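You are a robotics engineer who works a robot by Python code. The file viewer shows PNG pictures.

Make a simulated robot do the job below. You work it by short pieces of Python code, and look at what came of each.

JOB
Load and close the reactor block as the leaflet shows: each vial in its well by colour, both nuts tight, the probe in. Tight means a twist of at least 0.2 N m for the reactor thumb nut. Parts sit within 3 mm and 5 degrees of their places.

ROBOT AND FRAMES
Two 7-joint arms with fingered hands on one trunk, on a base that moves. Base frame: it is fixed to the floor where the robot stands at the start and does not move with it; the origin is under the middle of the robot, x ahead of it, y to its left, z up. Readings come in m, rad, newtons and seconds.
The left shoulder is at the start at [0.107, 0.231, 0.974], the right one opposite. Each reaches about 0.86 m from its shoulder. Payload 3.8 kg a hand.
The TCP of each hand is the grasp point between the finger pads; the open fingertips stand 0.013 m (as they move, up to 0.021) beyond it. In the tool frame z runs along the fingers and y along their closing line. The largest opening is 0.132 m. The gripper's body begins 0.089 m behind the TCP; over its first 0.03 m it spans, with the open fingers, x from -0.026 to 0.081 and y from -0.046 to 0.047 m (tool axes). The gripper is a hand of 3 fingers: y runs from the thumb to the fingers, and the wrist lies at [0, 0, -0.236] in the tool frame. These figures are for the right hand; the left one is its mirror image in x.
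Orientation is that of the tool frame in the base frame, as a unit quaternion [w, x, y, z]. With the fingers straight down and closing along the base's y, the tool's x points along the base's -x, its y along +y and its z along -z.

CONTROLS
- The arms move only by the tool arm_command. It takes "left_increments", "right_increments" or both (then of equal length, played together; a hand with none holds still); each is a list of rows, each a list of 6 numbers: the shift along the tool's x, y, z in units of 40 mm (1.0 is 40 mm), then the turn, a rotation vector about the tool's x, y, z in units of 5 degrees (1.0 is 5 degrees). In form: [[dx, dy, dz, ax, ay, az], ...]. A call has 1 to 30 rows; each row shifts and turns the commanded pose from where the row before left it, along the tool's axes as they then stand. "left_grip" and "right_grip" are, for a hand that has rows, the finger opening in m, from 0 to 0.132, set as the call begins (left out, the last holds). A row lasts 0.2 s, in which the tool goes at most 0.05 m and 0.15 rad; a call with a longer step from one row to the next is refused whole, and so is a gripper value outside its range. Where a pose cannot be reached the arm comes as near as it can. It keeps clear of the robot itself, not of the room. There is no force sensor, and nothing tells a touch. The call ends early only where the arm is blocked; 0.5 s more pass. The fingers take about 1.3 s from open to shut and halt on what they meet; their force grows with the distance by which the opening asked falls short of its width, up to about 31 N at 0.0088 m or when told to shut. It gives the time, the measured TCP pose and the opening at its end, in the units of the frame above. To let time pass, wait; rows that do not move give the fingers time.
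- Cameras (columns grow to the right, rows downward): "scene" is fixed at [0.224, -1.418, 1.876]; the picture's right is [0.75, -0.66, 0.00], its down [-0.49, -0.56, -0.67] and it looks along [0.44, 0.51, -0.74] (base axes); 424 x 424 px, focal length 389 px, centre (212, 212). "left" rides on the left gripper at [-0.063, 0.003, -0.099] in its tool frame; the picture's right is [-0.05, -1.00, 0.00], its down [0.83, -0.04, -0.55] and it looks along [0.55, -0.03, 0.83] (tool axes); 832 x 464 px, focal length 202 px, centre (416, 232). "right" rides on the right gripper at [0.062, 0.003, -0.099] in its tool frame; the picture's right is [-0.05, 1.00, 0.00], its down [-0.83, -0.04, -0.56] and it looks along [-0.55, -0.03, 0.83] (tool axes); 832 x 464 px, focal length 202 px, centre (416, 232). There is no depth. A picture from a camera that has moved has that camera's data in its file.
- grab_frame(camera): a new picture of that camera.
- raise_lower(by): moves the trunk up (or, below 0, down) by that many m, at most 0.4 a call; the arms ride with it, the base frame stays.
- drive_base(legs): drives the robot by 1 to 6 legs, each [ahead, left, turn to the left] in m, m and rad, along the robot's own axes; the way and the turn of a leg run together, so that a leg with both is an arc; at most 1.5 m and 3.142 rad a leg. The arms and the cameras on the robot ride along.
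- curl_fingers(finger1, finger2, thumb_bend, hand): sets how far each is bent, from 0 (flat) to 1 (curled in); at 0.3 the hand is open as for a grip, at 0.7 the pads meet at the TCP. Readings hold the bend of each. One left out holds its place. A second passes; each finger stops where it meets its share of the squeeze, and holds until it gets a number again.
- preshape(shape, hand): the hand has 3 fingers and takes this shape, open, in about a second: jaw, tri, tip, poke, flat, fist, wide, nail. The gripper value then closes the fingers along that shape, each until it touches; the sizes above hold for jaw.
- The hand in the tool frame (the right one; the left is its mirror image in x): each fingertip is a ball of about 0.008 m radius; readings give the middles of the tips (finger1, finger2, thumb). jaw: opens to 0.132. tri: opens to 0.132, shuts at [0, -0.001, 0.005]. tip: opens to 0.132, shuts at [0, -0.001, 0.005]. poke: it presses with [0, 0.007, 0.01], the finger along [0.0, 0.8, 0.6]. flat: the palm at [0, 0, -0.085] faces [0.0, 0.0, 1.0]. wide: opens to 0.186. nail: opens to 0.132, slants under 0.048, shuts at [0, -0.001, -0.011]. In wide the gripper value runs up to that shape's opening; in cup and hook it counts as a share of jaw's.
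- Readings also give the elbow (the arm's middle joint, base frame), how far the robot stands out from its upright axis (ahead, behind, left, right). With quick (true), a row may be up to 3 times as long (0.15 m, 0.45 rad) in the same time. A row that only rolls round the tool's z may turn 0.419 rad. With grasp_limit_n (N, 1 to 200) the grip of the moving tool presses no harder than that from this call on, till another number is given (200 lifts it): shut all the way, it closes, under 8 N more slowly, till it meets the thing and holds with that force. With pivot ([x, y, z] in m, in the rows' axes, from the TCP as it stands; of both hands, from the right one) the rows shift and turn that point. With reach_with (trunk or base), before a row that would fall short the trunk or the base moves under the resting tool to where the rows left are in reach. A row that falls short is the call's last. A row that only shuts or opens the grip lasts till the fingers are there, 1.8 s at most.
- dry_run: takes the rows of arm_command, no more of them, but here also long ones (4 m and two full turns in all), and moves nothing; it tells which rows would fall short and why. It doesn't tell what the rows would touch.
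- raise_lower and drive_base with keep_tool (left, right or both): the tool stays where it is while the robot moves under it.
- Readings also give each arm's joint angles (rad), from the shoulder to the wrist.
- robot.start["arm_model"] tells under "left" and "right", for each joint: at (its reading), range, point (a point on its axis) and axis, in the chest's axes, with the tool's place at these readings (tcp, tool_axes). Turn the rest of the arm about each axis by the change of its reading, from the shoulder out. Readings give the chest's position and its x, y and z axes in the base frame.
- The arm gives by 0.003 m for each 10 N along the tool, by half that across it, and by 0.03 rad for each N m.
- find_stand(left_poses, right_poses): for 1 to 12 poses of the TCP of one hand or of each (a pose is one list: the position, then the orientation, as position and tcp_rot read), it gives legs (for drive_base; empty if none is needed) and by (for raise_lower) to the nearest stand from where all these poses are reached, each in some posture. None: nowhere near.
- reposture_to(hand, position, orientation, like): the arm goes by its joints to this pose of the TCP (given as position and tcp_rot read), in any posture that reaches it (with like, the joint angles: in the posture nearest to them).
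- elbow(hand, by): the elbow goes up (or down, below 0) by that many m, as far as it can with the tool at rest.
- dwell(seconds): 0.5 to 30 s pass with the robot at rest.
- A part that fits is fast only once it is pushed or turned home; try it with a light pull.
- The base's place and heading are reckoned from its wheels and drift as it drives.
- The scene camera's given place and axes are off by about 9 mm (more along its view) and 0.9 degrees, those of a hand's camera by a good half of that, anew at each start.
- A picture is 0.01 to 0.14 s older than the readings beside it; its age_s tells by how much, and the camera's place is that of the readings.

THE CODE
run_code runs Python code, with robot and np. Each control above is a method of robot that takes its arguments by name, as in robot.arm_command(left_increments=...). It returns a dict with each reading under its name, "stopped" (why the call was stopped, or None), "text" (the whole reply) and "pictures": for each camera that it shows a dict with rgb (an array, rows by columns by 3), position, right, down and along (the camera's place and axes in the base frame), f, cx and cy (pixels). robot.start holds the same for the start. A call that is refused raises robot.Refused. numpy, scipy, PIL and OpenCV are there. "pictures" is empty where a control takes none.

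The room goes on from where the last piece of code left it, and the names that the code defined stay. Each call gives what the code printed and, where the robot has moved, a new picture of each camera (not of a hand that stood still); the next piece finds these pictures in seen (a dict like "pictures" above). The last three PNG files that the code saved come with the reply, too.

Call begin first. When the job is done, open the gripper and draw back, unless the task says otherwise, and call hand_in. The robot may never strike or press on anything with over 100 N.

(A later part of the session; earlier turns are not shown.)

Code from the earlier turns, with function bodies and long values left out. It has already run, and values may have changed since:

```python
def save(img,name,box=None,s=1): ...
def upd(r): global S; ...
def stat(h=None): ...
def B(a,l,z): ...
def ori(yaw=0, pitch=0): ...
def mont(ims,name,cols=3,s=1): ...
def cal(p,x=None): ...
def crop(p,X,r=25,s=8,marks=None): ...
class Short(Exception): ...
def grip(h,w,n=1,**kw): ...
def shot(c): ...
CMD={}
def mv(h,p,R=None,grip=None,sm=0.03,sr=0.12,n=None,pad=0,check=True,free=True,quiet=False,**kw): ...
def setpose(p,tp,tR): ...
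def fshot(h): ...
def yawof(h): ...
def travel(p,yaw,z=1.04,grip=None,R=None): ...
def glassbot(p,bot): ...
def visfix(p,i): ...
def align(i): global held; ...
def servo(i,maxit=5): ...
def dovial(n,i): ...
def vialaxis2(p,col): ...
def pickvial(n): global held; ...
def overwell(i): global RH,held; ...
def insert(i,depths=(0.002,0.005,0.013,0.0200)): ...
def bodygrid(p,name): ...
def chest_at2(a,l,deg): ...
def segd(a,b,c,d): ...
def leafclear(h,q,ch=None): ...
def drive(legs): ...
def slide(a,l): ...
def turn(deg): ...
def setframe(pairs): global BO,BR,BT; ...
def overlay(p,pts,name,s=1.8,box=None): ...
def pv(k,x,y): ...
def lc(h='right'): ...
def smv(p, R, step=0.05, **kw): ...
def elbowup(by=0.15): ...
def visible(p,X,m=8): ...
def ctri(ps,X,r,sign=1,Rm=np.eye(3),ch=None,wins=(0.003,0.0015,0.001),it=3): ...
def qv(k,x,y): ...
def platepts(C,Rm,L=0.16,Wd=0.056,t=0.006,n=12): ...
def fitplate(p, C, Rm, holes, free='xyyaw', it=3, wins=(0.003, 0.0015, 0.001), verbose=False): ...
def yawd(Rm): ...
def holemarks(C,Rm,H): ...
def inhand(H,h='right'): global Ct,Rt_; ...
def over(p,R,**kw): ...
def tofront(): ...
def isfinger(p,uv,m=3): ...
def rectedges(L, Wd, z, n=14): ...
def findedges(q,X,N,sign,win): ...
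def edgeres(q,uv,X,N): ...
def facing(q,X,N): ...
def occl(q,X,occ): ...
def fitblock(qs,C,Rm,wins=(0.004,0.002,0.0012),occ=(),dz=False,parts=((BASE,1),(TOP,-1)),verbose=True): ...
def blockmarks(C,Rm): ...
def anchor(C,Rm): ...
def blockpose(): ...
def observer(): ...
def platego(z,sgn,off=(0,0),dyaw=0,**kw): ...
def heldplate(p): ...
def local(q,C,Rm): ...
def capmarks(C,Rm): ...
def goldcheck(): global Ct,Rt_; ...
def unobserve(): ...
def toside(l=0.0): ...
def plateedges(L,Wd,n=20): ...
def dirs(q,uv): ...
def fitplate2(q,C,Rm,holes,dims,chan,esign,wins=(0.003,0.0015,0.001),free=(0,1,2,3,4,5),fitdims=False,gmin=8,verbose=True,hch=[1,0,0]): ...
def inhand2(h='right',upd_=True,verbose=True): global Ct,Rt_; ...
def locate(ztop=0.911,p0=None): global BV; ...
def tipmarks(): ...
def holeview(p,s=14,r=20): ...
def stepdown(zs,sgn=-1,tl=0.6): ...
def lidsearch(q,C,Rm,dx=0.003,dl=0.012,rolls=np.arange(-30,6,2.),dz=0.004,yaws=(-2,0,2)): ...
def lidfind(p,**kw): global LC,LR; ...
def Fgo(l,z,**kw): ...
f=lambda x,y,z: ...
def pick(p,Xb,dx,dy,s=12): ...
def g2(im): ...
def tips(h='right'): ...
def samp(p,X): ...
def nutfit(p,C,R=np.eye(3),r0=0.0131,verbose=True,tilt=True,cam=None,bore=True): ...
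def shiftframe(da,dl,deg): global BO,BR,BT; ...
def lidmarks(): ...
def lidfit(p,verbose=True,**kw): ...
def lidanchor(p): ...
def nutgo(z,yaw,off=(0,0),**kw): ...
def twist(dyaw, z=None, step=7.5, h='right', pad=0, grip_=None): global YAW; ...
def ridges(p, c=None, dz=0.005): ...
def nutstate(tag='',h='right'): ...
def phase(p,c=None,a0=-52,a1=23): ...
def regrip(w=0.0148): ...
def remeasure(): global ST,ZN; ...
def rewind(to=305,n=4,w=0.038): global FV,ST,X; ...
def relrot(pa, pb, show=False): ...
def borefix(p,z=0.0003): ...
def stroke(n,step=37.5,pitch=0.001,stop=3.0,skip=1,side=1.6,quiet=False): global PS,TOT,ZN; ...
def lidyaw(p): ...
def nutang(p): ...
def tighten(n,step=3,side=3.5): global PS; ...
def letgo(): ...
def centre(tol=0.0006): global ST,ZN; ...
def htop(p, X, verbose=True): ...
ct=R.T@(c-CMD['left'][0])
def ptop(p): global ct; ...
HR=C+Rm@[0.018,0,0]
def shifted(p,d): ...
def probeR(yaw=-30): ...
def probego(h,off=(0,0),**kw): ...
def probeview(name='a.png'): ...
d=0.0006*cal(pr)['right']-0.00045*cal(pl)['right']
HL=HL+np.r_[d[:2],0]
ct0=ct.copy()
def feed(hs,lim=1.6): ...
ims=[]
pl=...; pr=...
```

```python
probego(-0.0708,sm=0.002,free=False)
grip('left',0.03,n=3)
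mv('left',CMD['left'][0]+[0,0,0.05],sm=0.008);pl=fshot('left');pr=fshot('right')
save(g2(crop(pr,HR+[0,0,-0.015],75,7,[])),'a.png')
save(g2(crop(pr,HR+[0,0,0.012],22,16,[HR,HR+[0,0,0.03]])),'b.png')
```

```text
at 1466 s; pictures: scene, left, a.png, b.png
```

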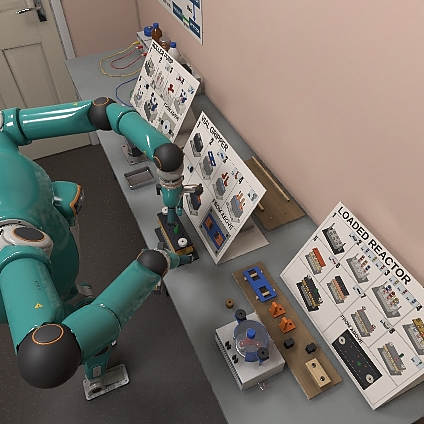

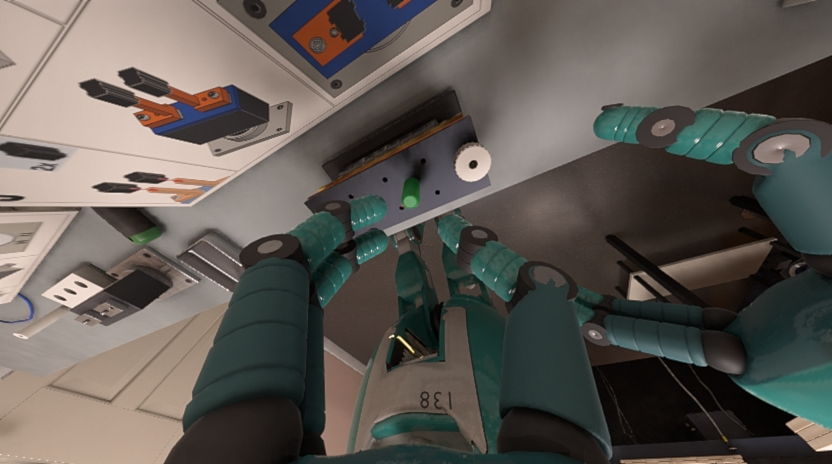

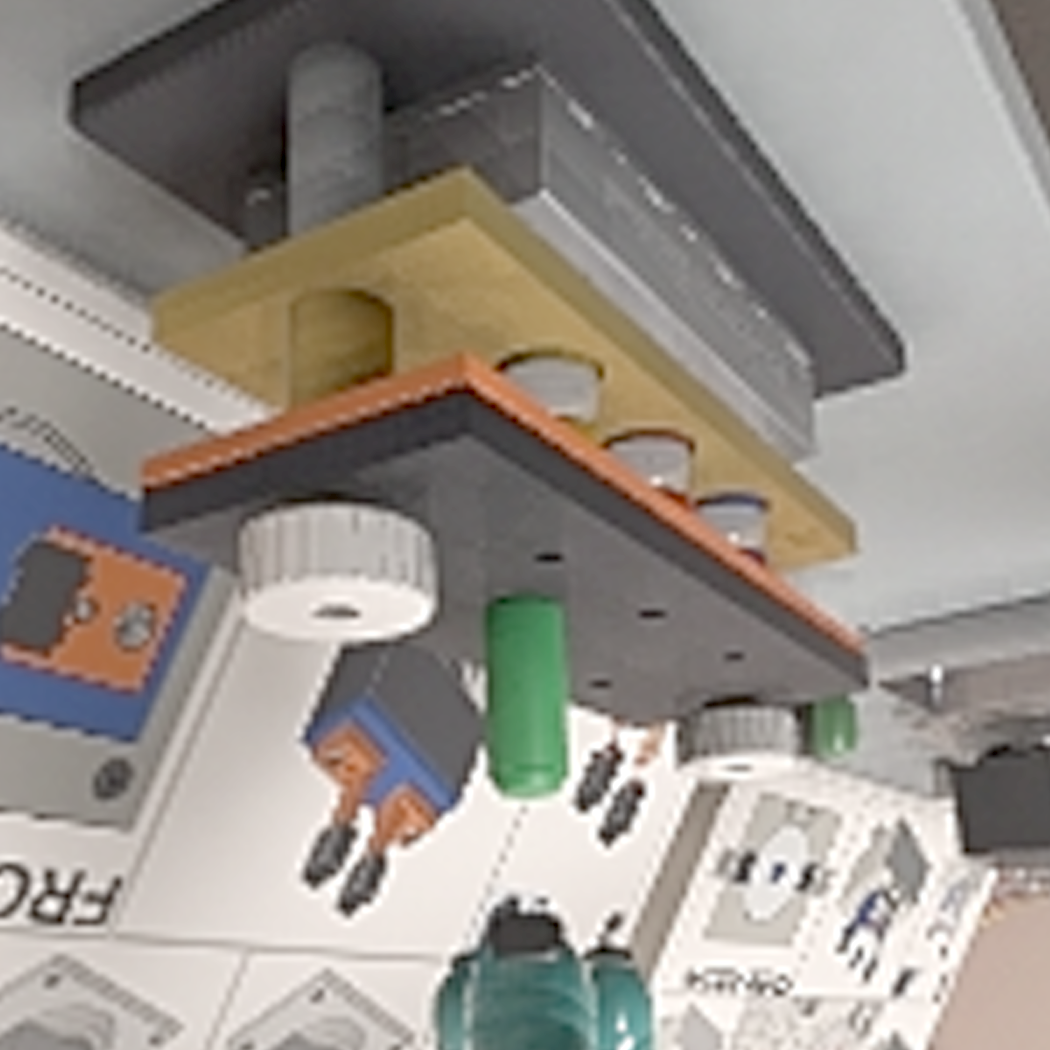

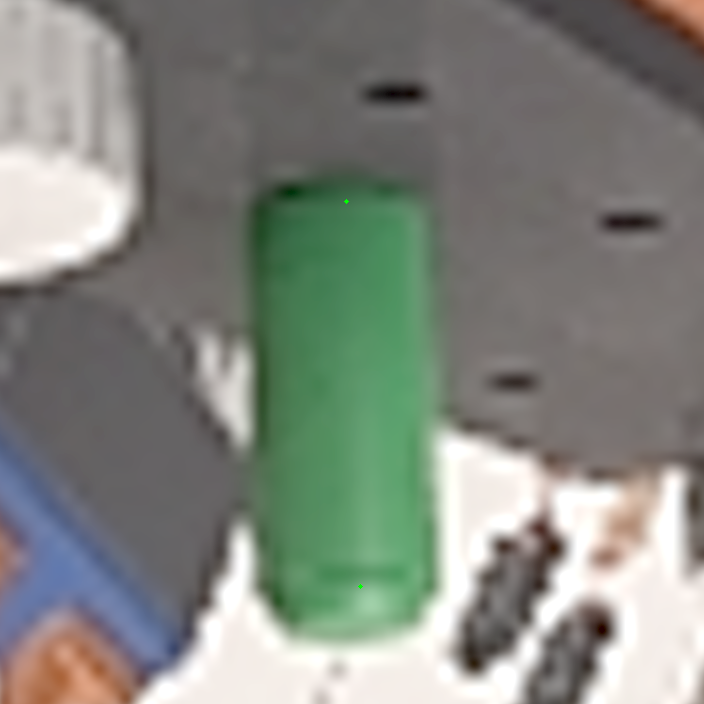

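```python
mv('left',B(0.06,0.05,1.08),ori(0),grip=0.1);pl=fshot('left')
mv('left',B(0.0,0.3,1.12),ori(30));mv('left',B(-0.03,0.42,1.15),ori(60))
mv('right',B(-0.01,-0.16,1.04),ori(40,30));mv('right',B(-0.03,-0.03,1.0),ori(0,35));pf=fshot('right')
save(np.rot90(g2(crop(pf,B(0.076,-0.009,0.92),115,5,[])),2),'b.png')
mv('right',B(-0.02,-0.2,1.1),ori(10,25))
try:
    mv('right',B(0.08,-0.5,1.13),ori(-5,30))
except Short as e: print(e)
pr=fshot('right');save(np.rot90(pr['rgb'],2),'a.png',s=2);stat('right')
```

```text
Traceback (most recent call last):
  File "code203", line 4, in <module>
    mv('right',B(-0.01,-0.16,1.04),ori(40,30));mv('right',B(-0.03,-0.03,1.0),ori(0,35));pf=fshot('right')
                                               ~~^^^^^^^^^^^^^^^^^^^^^^^^^^^^^^^^^^^^^^
  File "code36", line 16, in mv
    if 'every row is in reach' not in t: raise Short(t)
                                         ^^^^^^^^^^^^^^
Short: right hand would fall short: row 1, 2, 3, 4, 5, 6 (row 1: joint 4 at its end (1 is at the shoulder); short by 0.02 m and 0.105 rad; the last pose is in reach with the trunk moved by -0.2 m; with reach_with the robot looks for a place from which the rows are in reach)
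right fingertips at the last pose, as now bent (base frame): [[0.53, -0.704, 0.99], [0.549, -0.71, 1.003], [0.503, -0.828, 0.997]]
at 1472 s; pictures: scene, right, left
```

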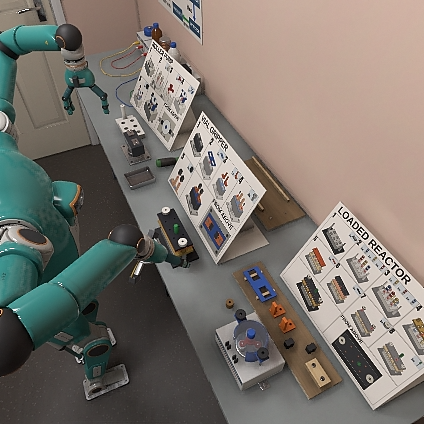

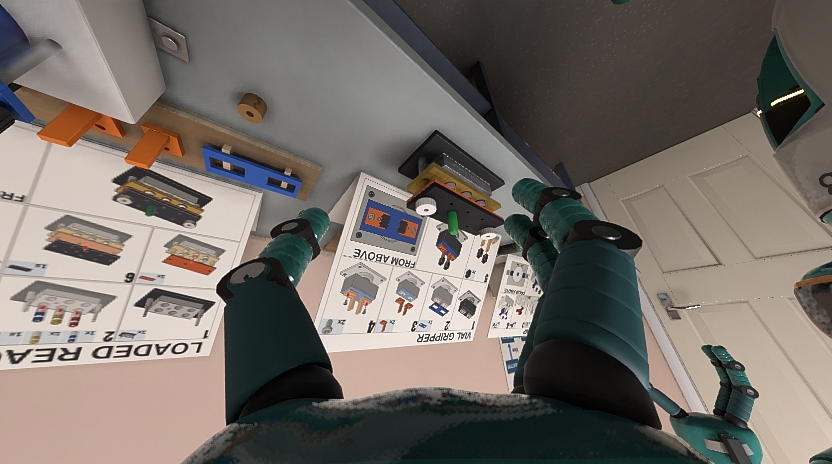

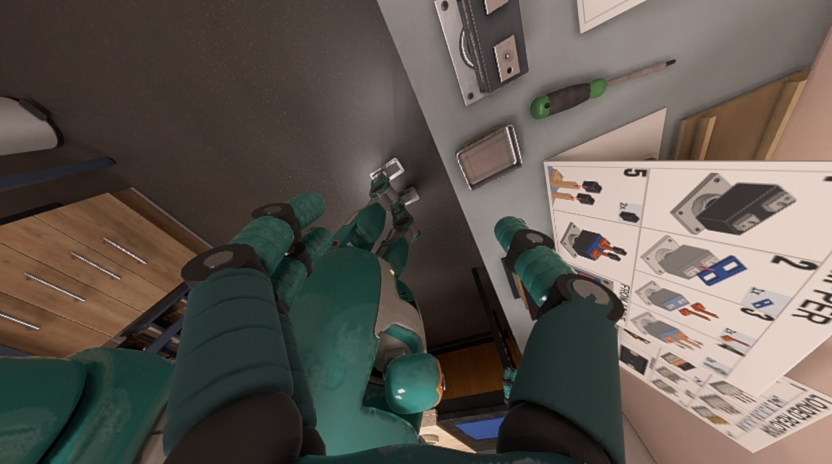

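```python
mv('right',B(-0.02,-0.3,1.16),ori(15,15))
try:
    mv('right',B(0.10,-0.52,1.15),ori(-10,20))
except Short as e: print(e)
pr=fshot('right');save(np.rot90(pr['rgb'],2),'a.png',s=2.2);stat('right')
```

```text
right p [ 0.5015 -1.2729  1.1496] z [ 0.3031 -0.1555 -0.9402] y [ 0.4525  0.8918 -0.0016] grip 0.1074 elb [0.1983, -1.0829, 1.2595] q [0.894, 1.777, -0.401, 1.208, -1.457, 1.592, 1.566]
t 1476.6 base [0.2632, -0.5352, -0.281] chest [0.2542, -0.5297, 1.1789] trunk [-0.475, 0.006] out [0.468, 0.28, 0.592, 0.721]
at 1477 s; pictures: scene, right, a.png
```

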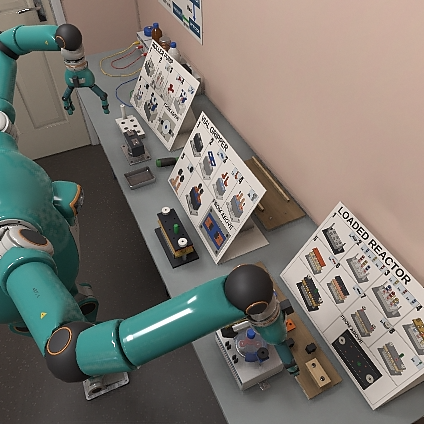

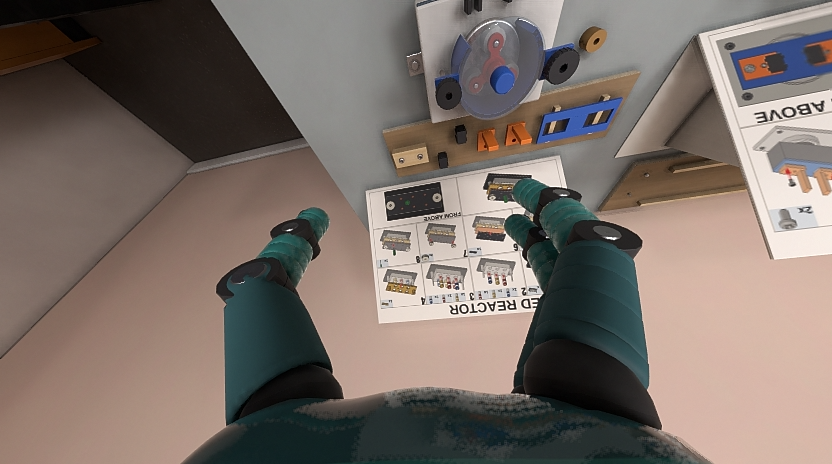

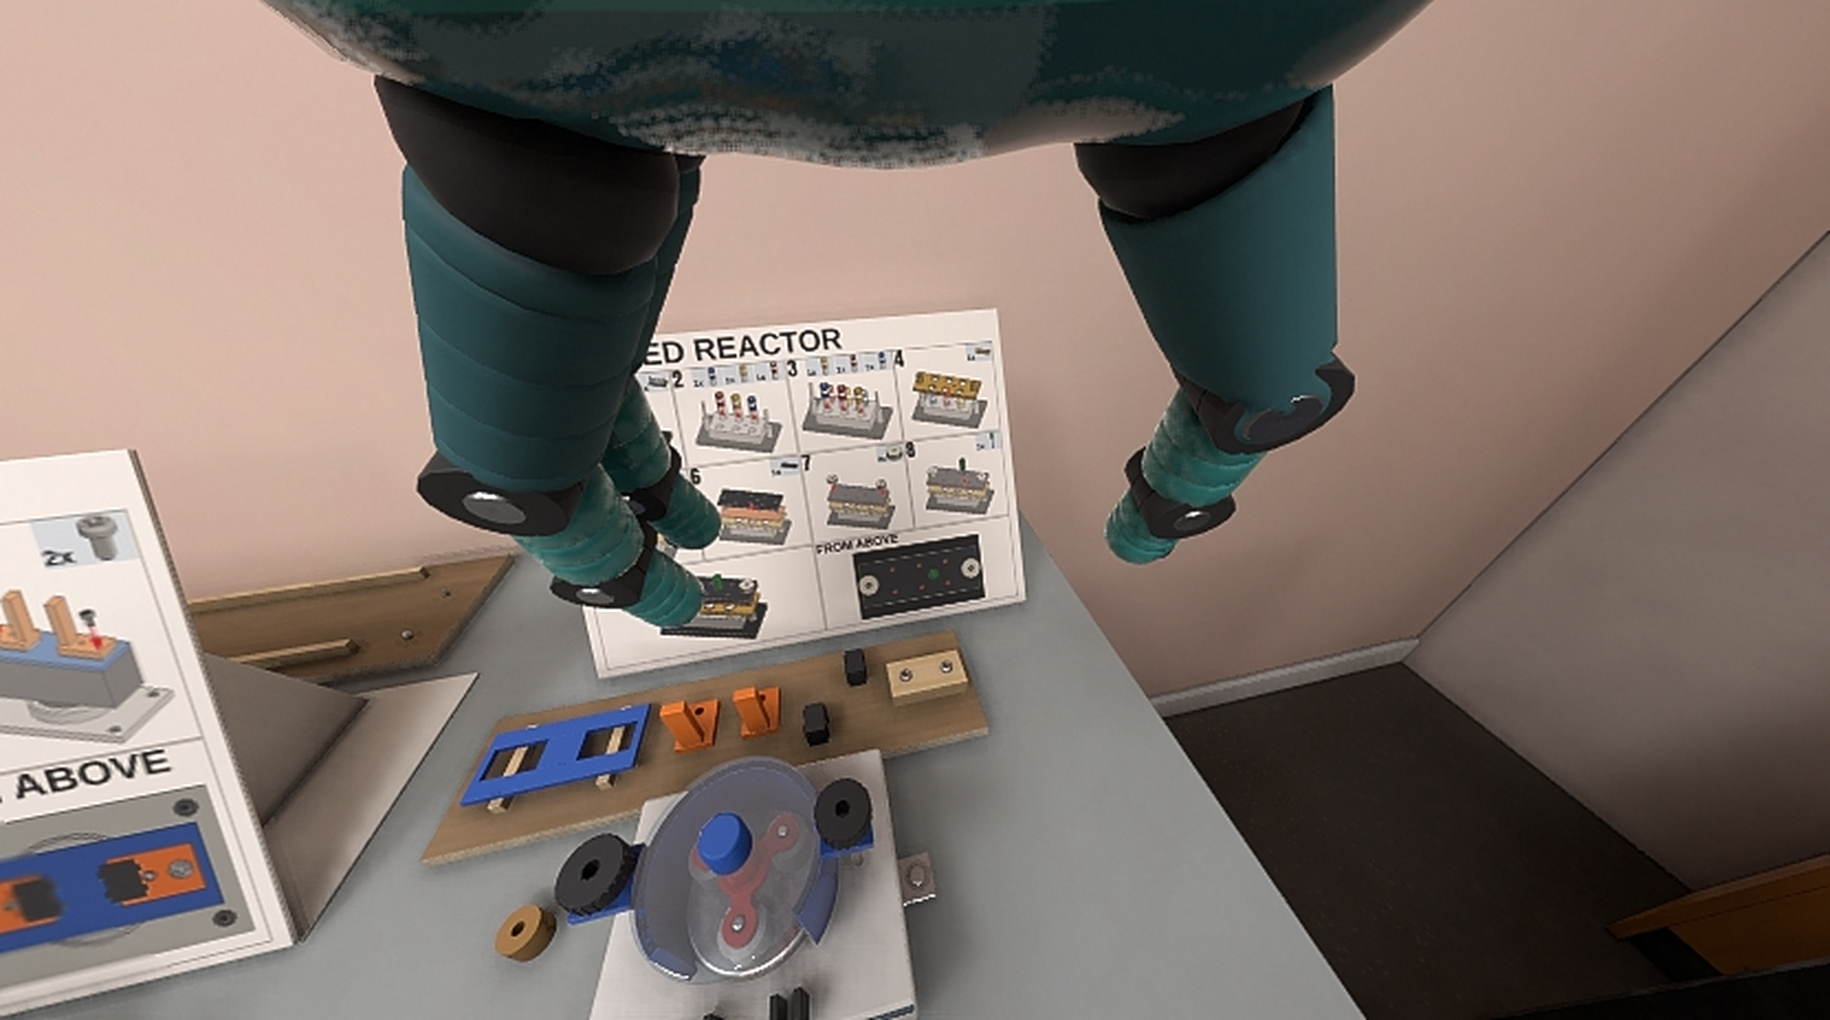

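```python
mv('right',B(-0.02,-0.3,1.17),ori(20,10),grip=0.132);mv('left',B(-0.04,0.42,1.16),ori(60),grip=0.132)
slide(-0.50,0.118)
upd(robot.dwell(seconds=4))
a=robot.start['pictures']['scene']['rgb'];b=robot.grab_frame(camera='scene')['pictures']['scene']['rgb']
mont([a[20:424,90:424],b[20:424,90:424]],'a.png',2,s=2.7)
pr=shot('right');stat()
```

```text
base [-0.504   0.1198  0.    ] 0.49109171305166377
left p [ 0.4852 -0.2873  1.1594] z [ 0.0004  0.0045 -1.    ] y [-0.6815  0.7318  0.003 ] grip 0.1312 elb [0.3834, -0.0216, 1.3087] q [1.791, 1.672, -1.005, 2.171, -0.995, 1.829, 0.482]
right p [ 0.2945 -0.9818  1.1711] z [ 0.1751  0.0091 -0.9845] y [-0.0581  0.9983 -0.0011] grip 0.1313 elb [-0.0441, -0.9699, 1.3594] q [0.901, 2.244, -0.468, 1.983, -0.901, 1.48, 1.539]
t 1485.6 base [0.1079, -0.4866, -0.283] chest [0.1015, -0.4829, 1.1782] trunk [-0.474, 0.007] out [0.382, 0.28, 0.593, 0.582]
at 1486 s; pictures: scene, right, left, a.png
```

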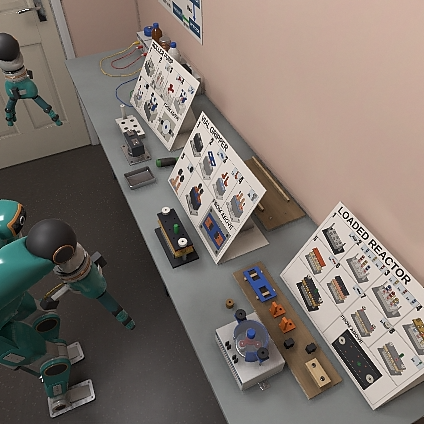

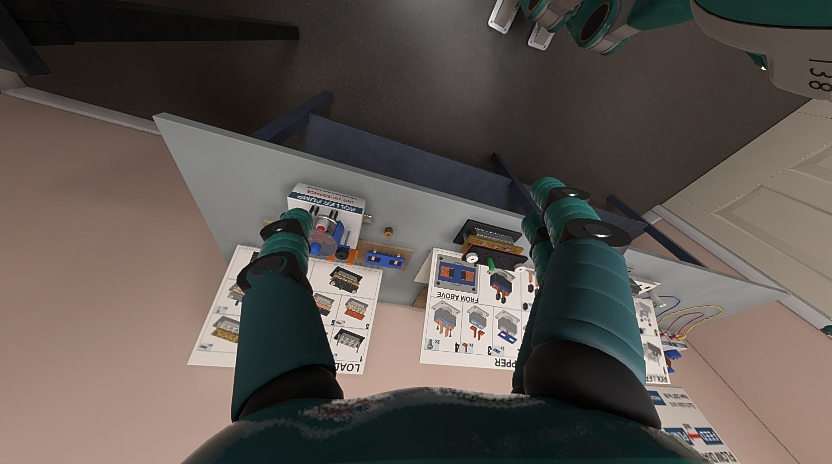

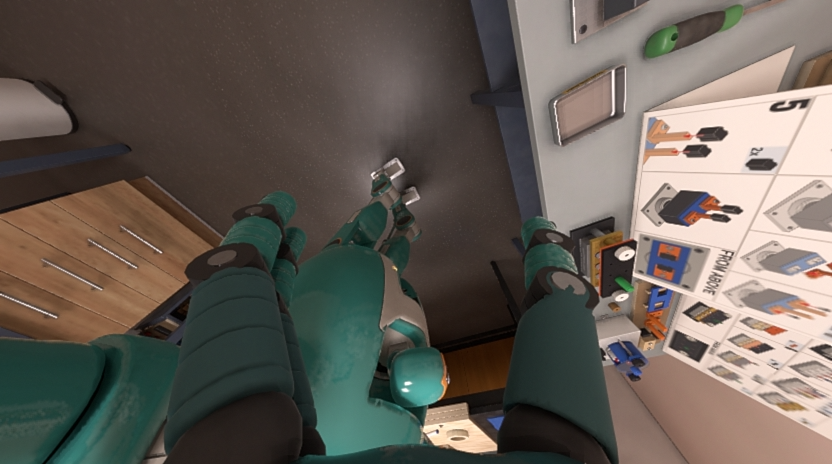

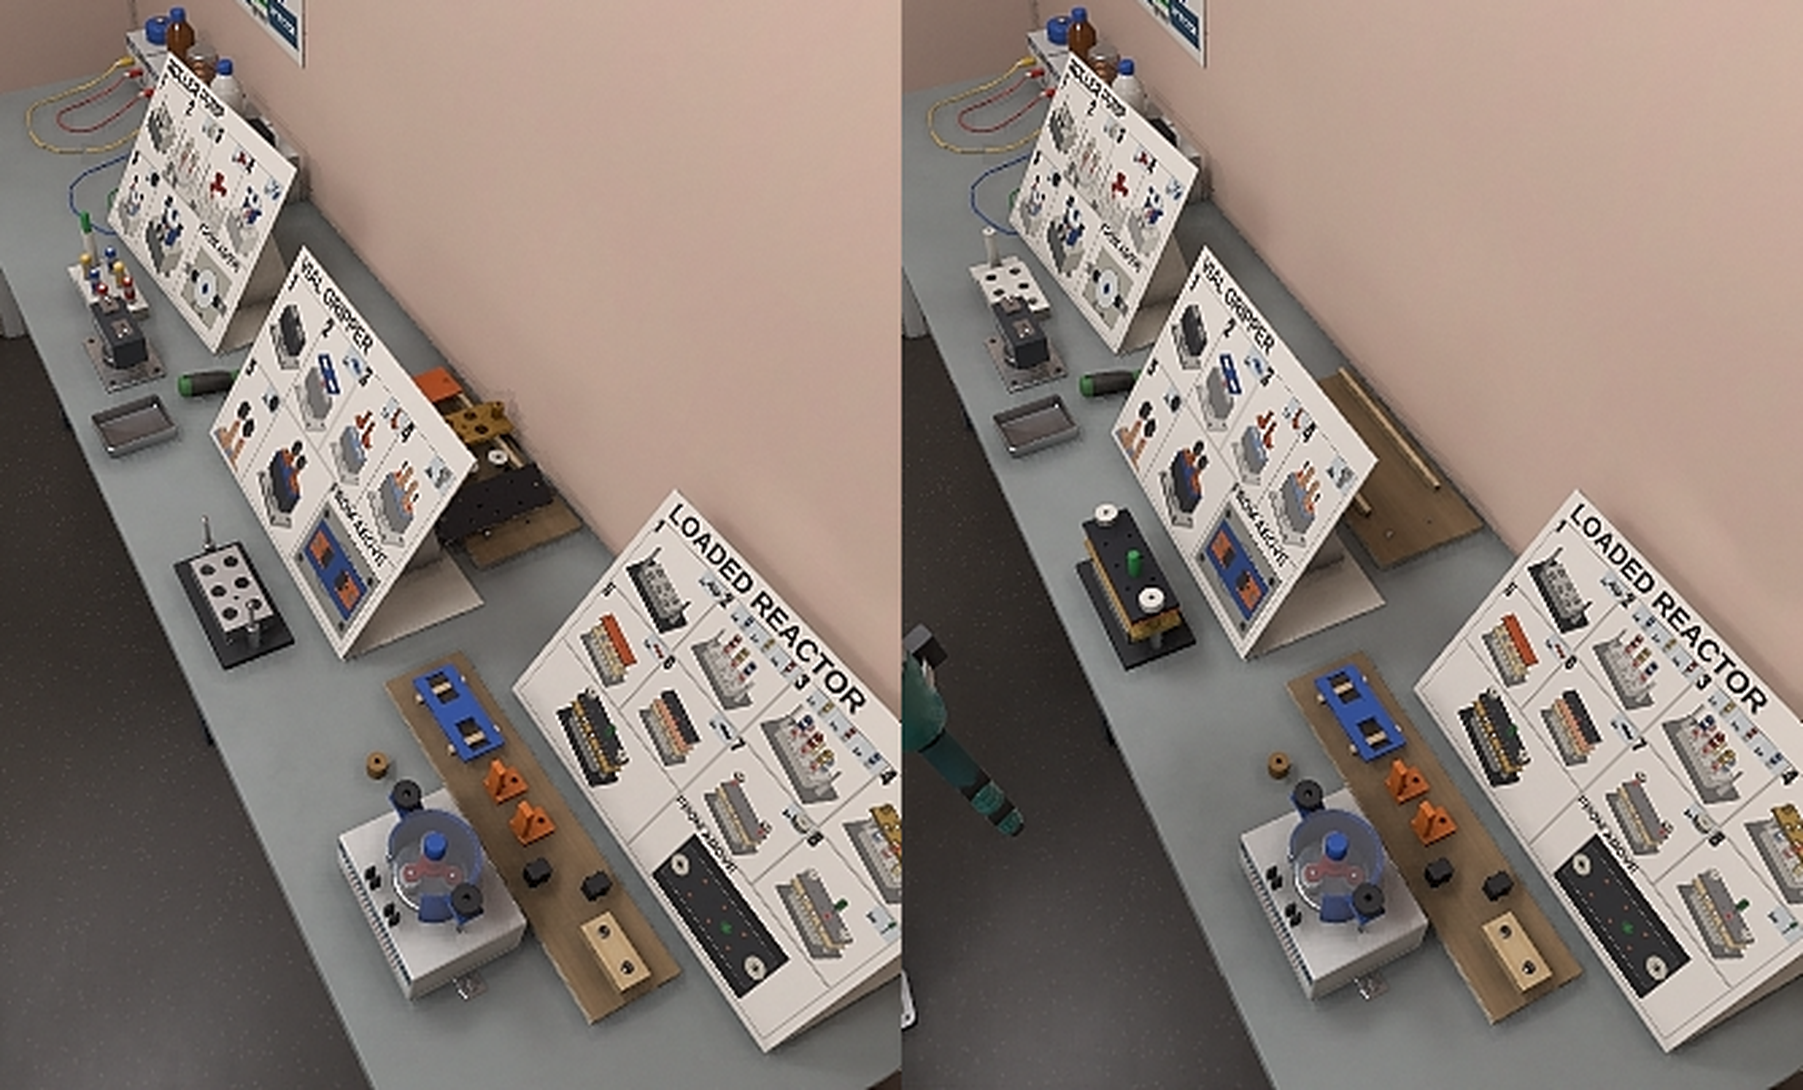

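Request:
hand_in()

```text
Handed in.
```

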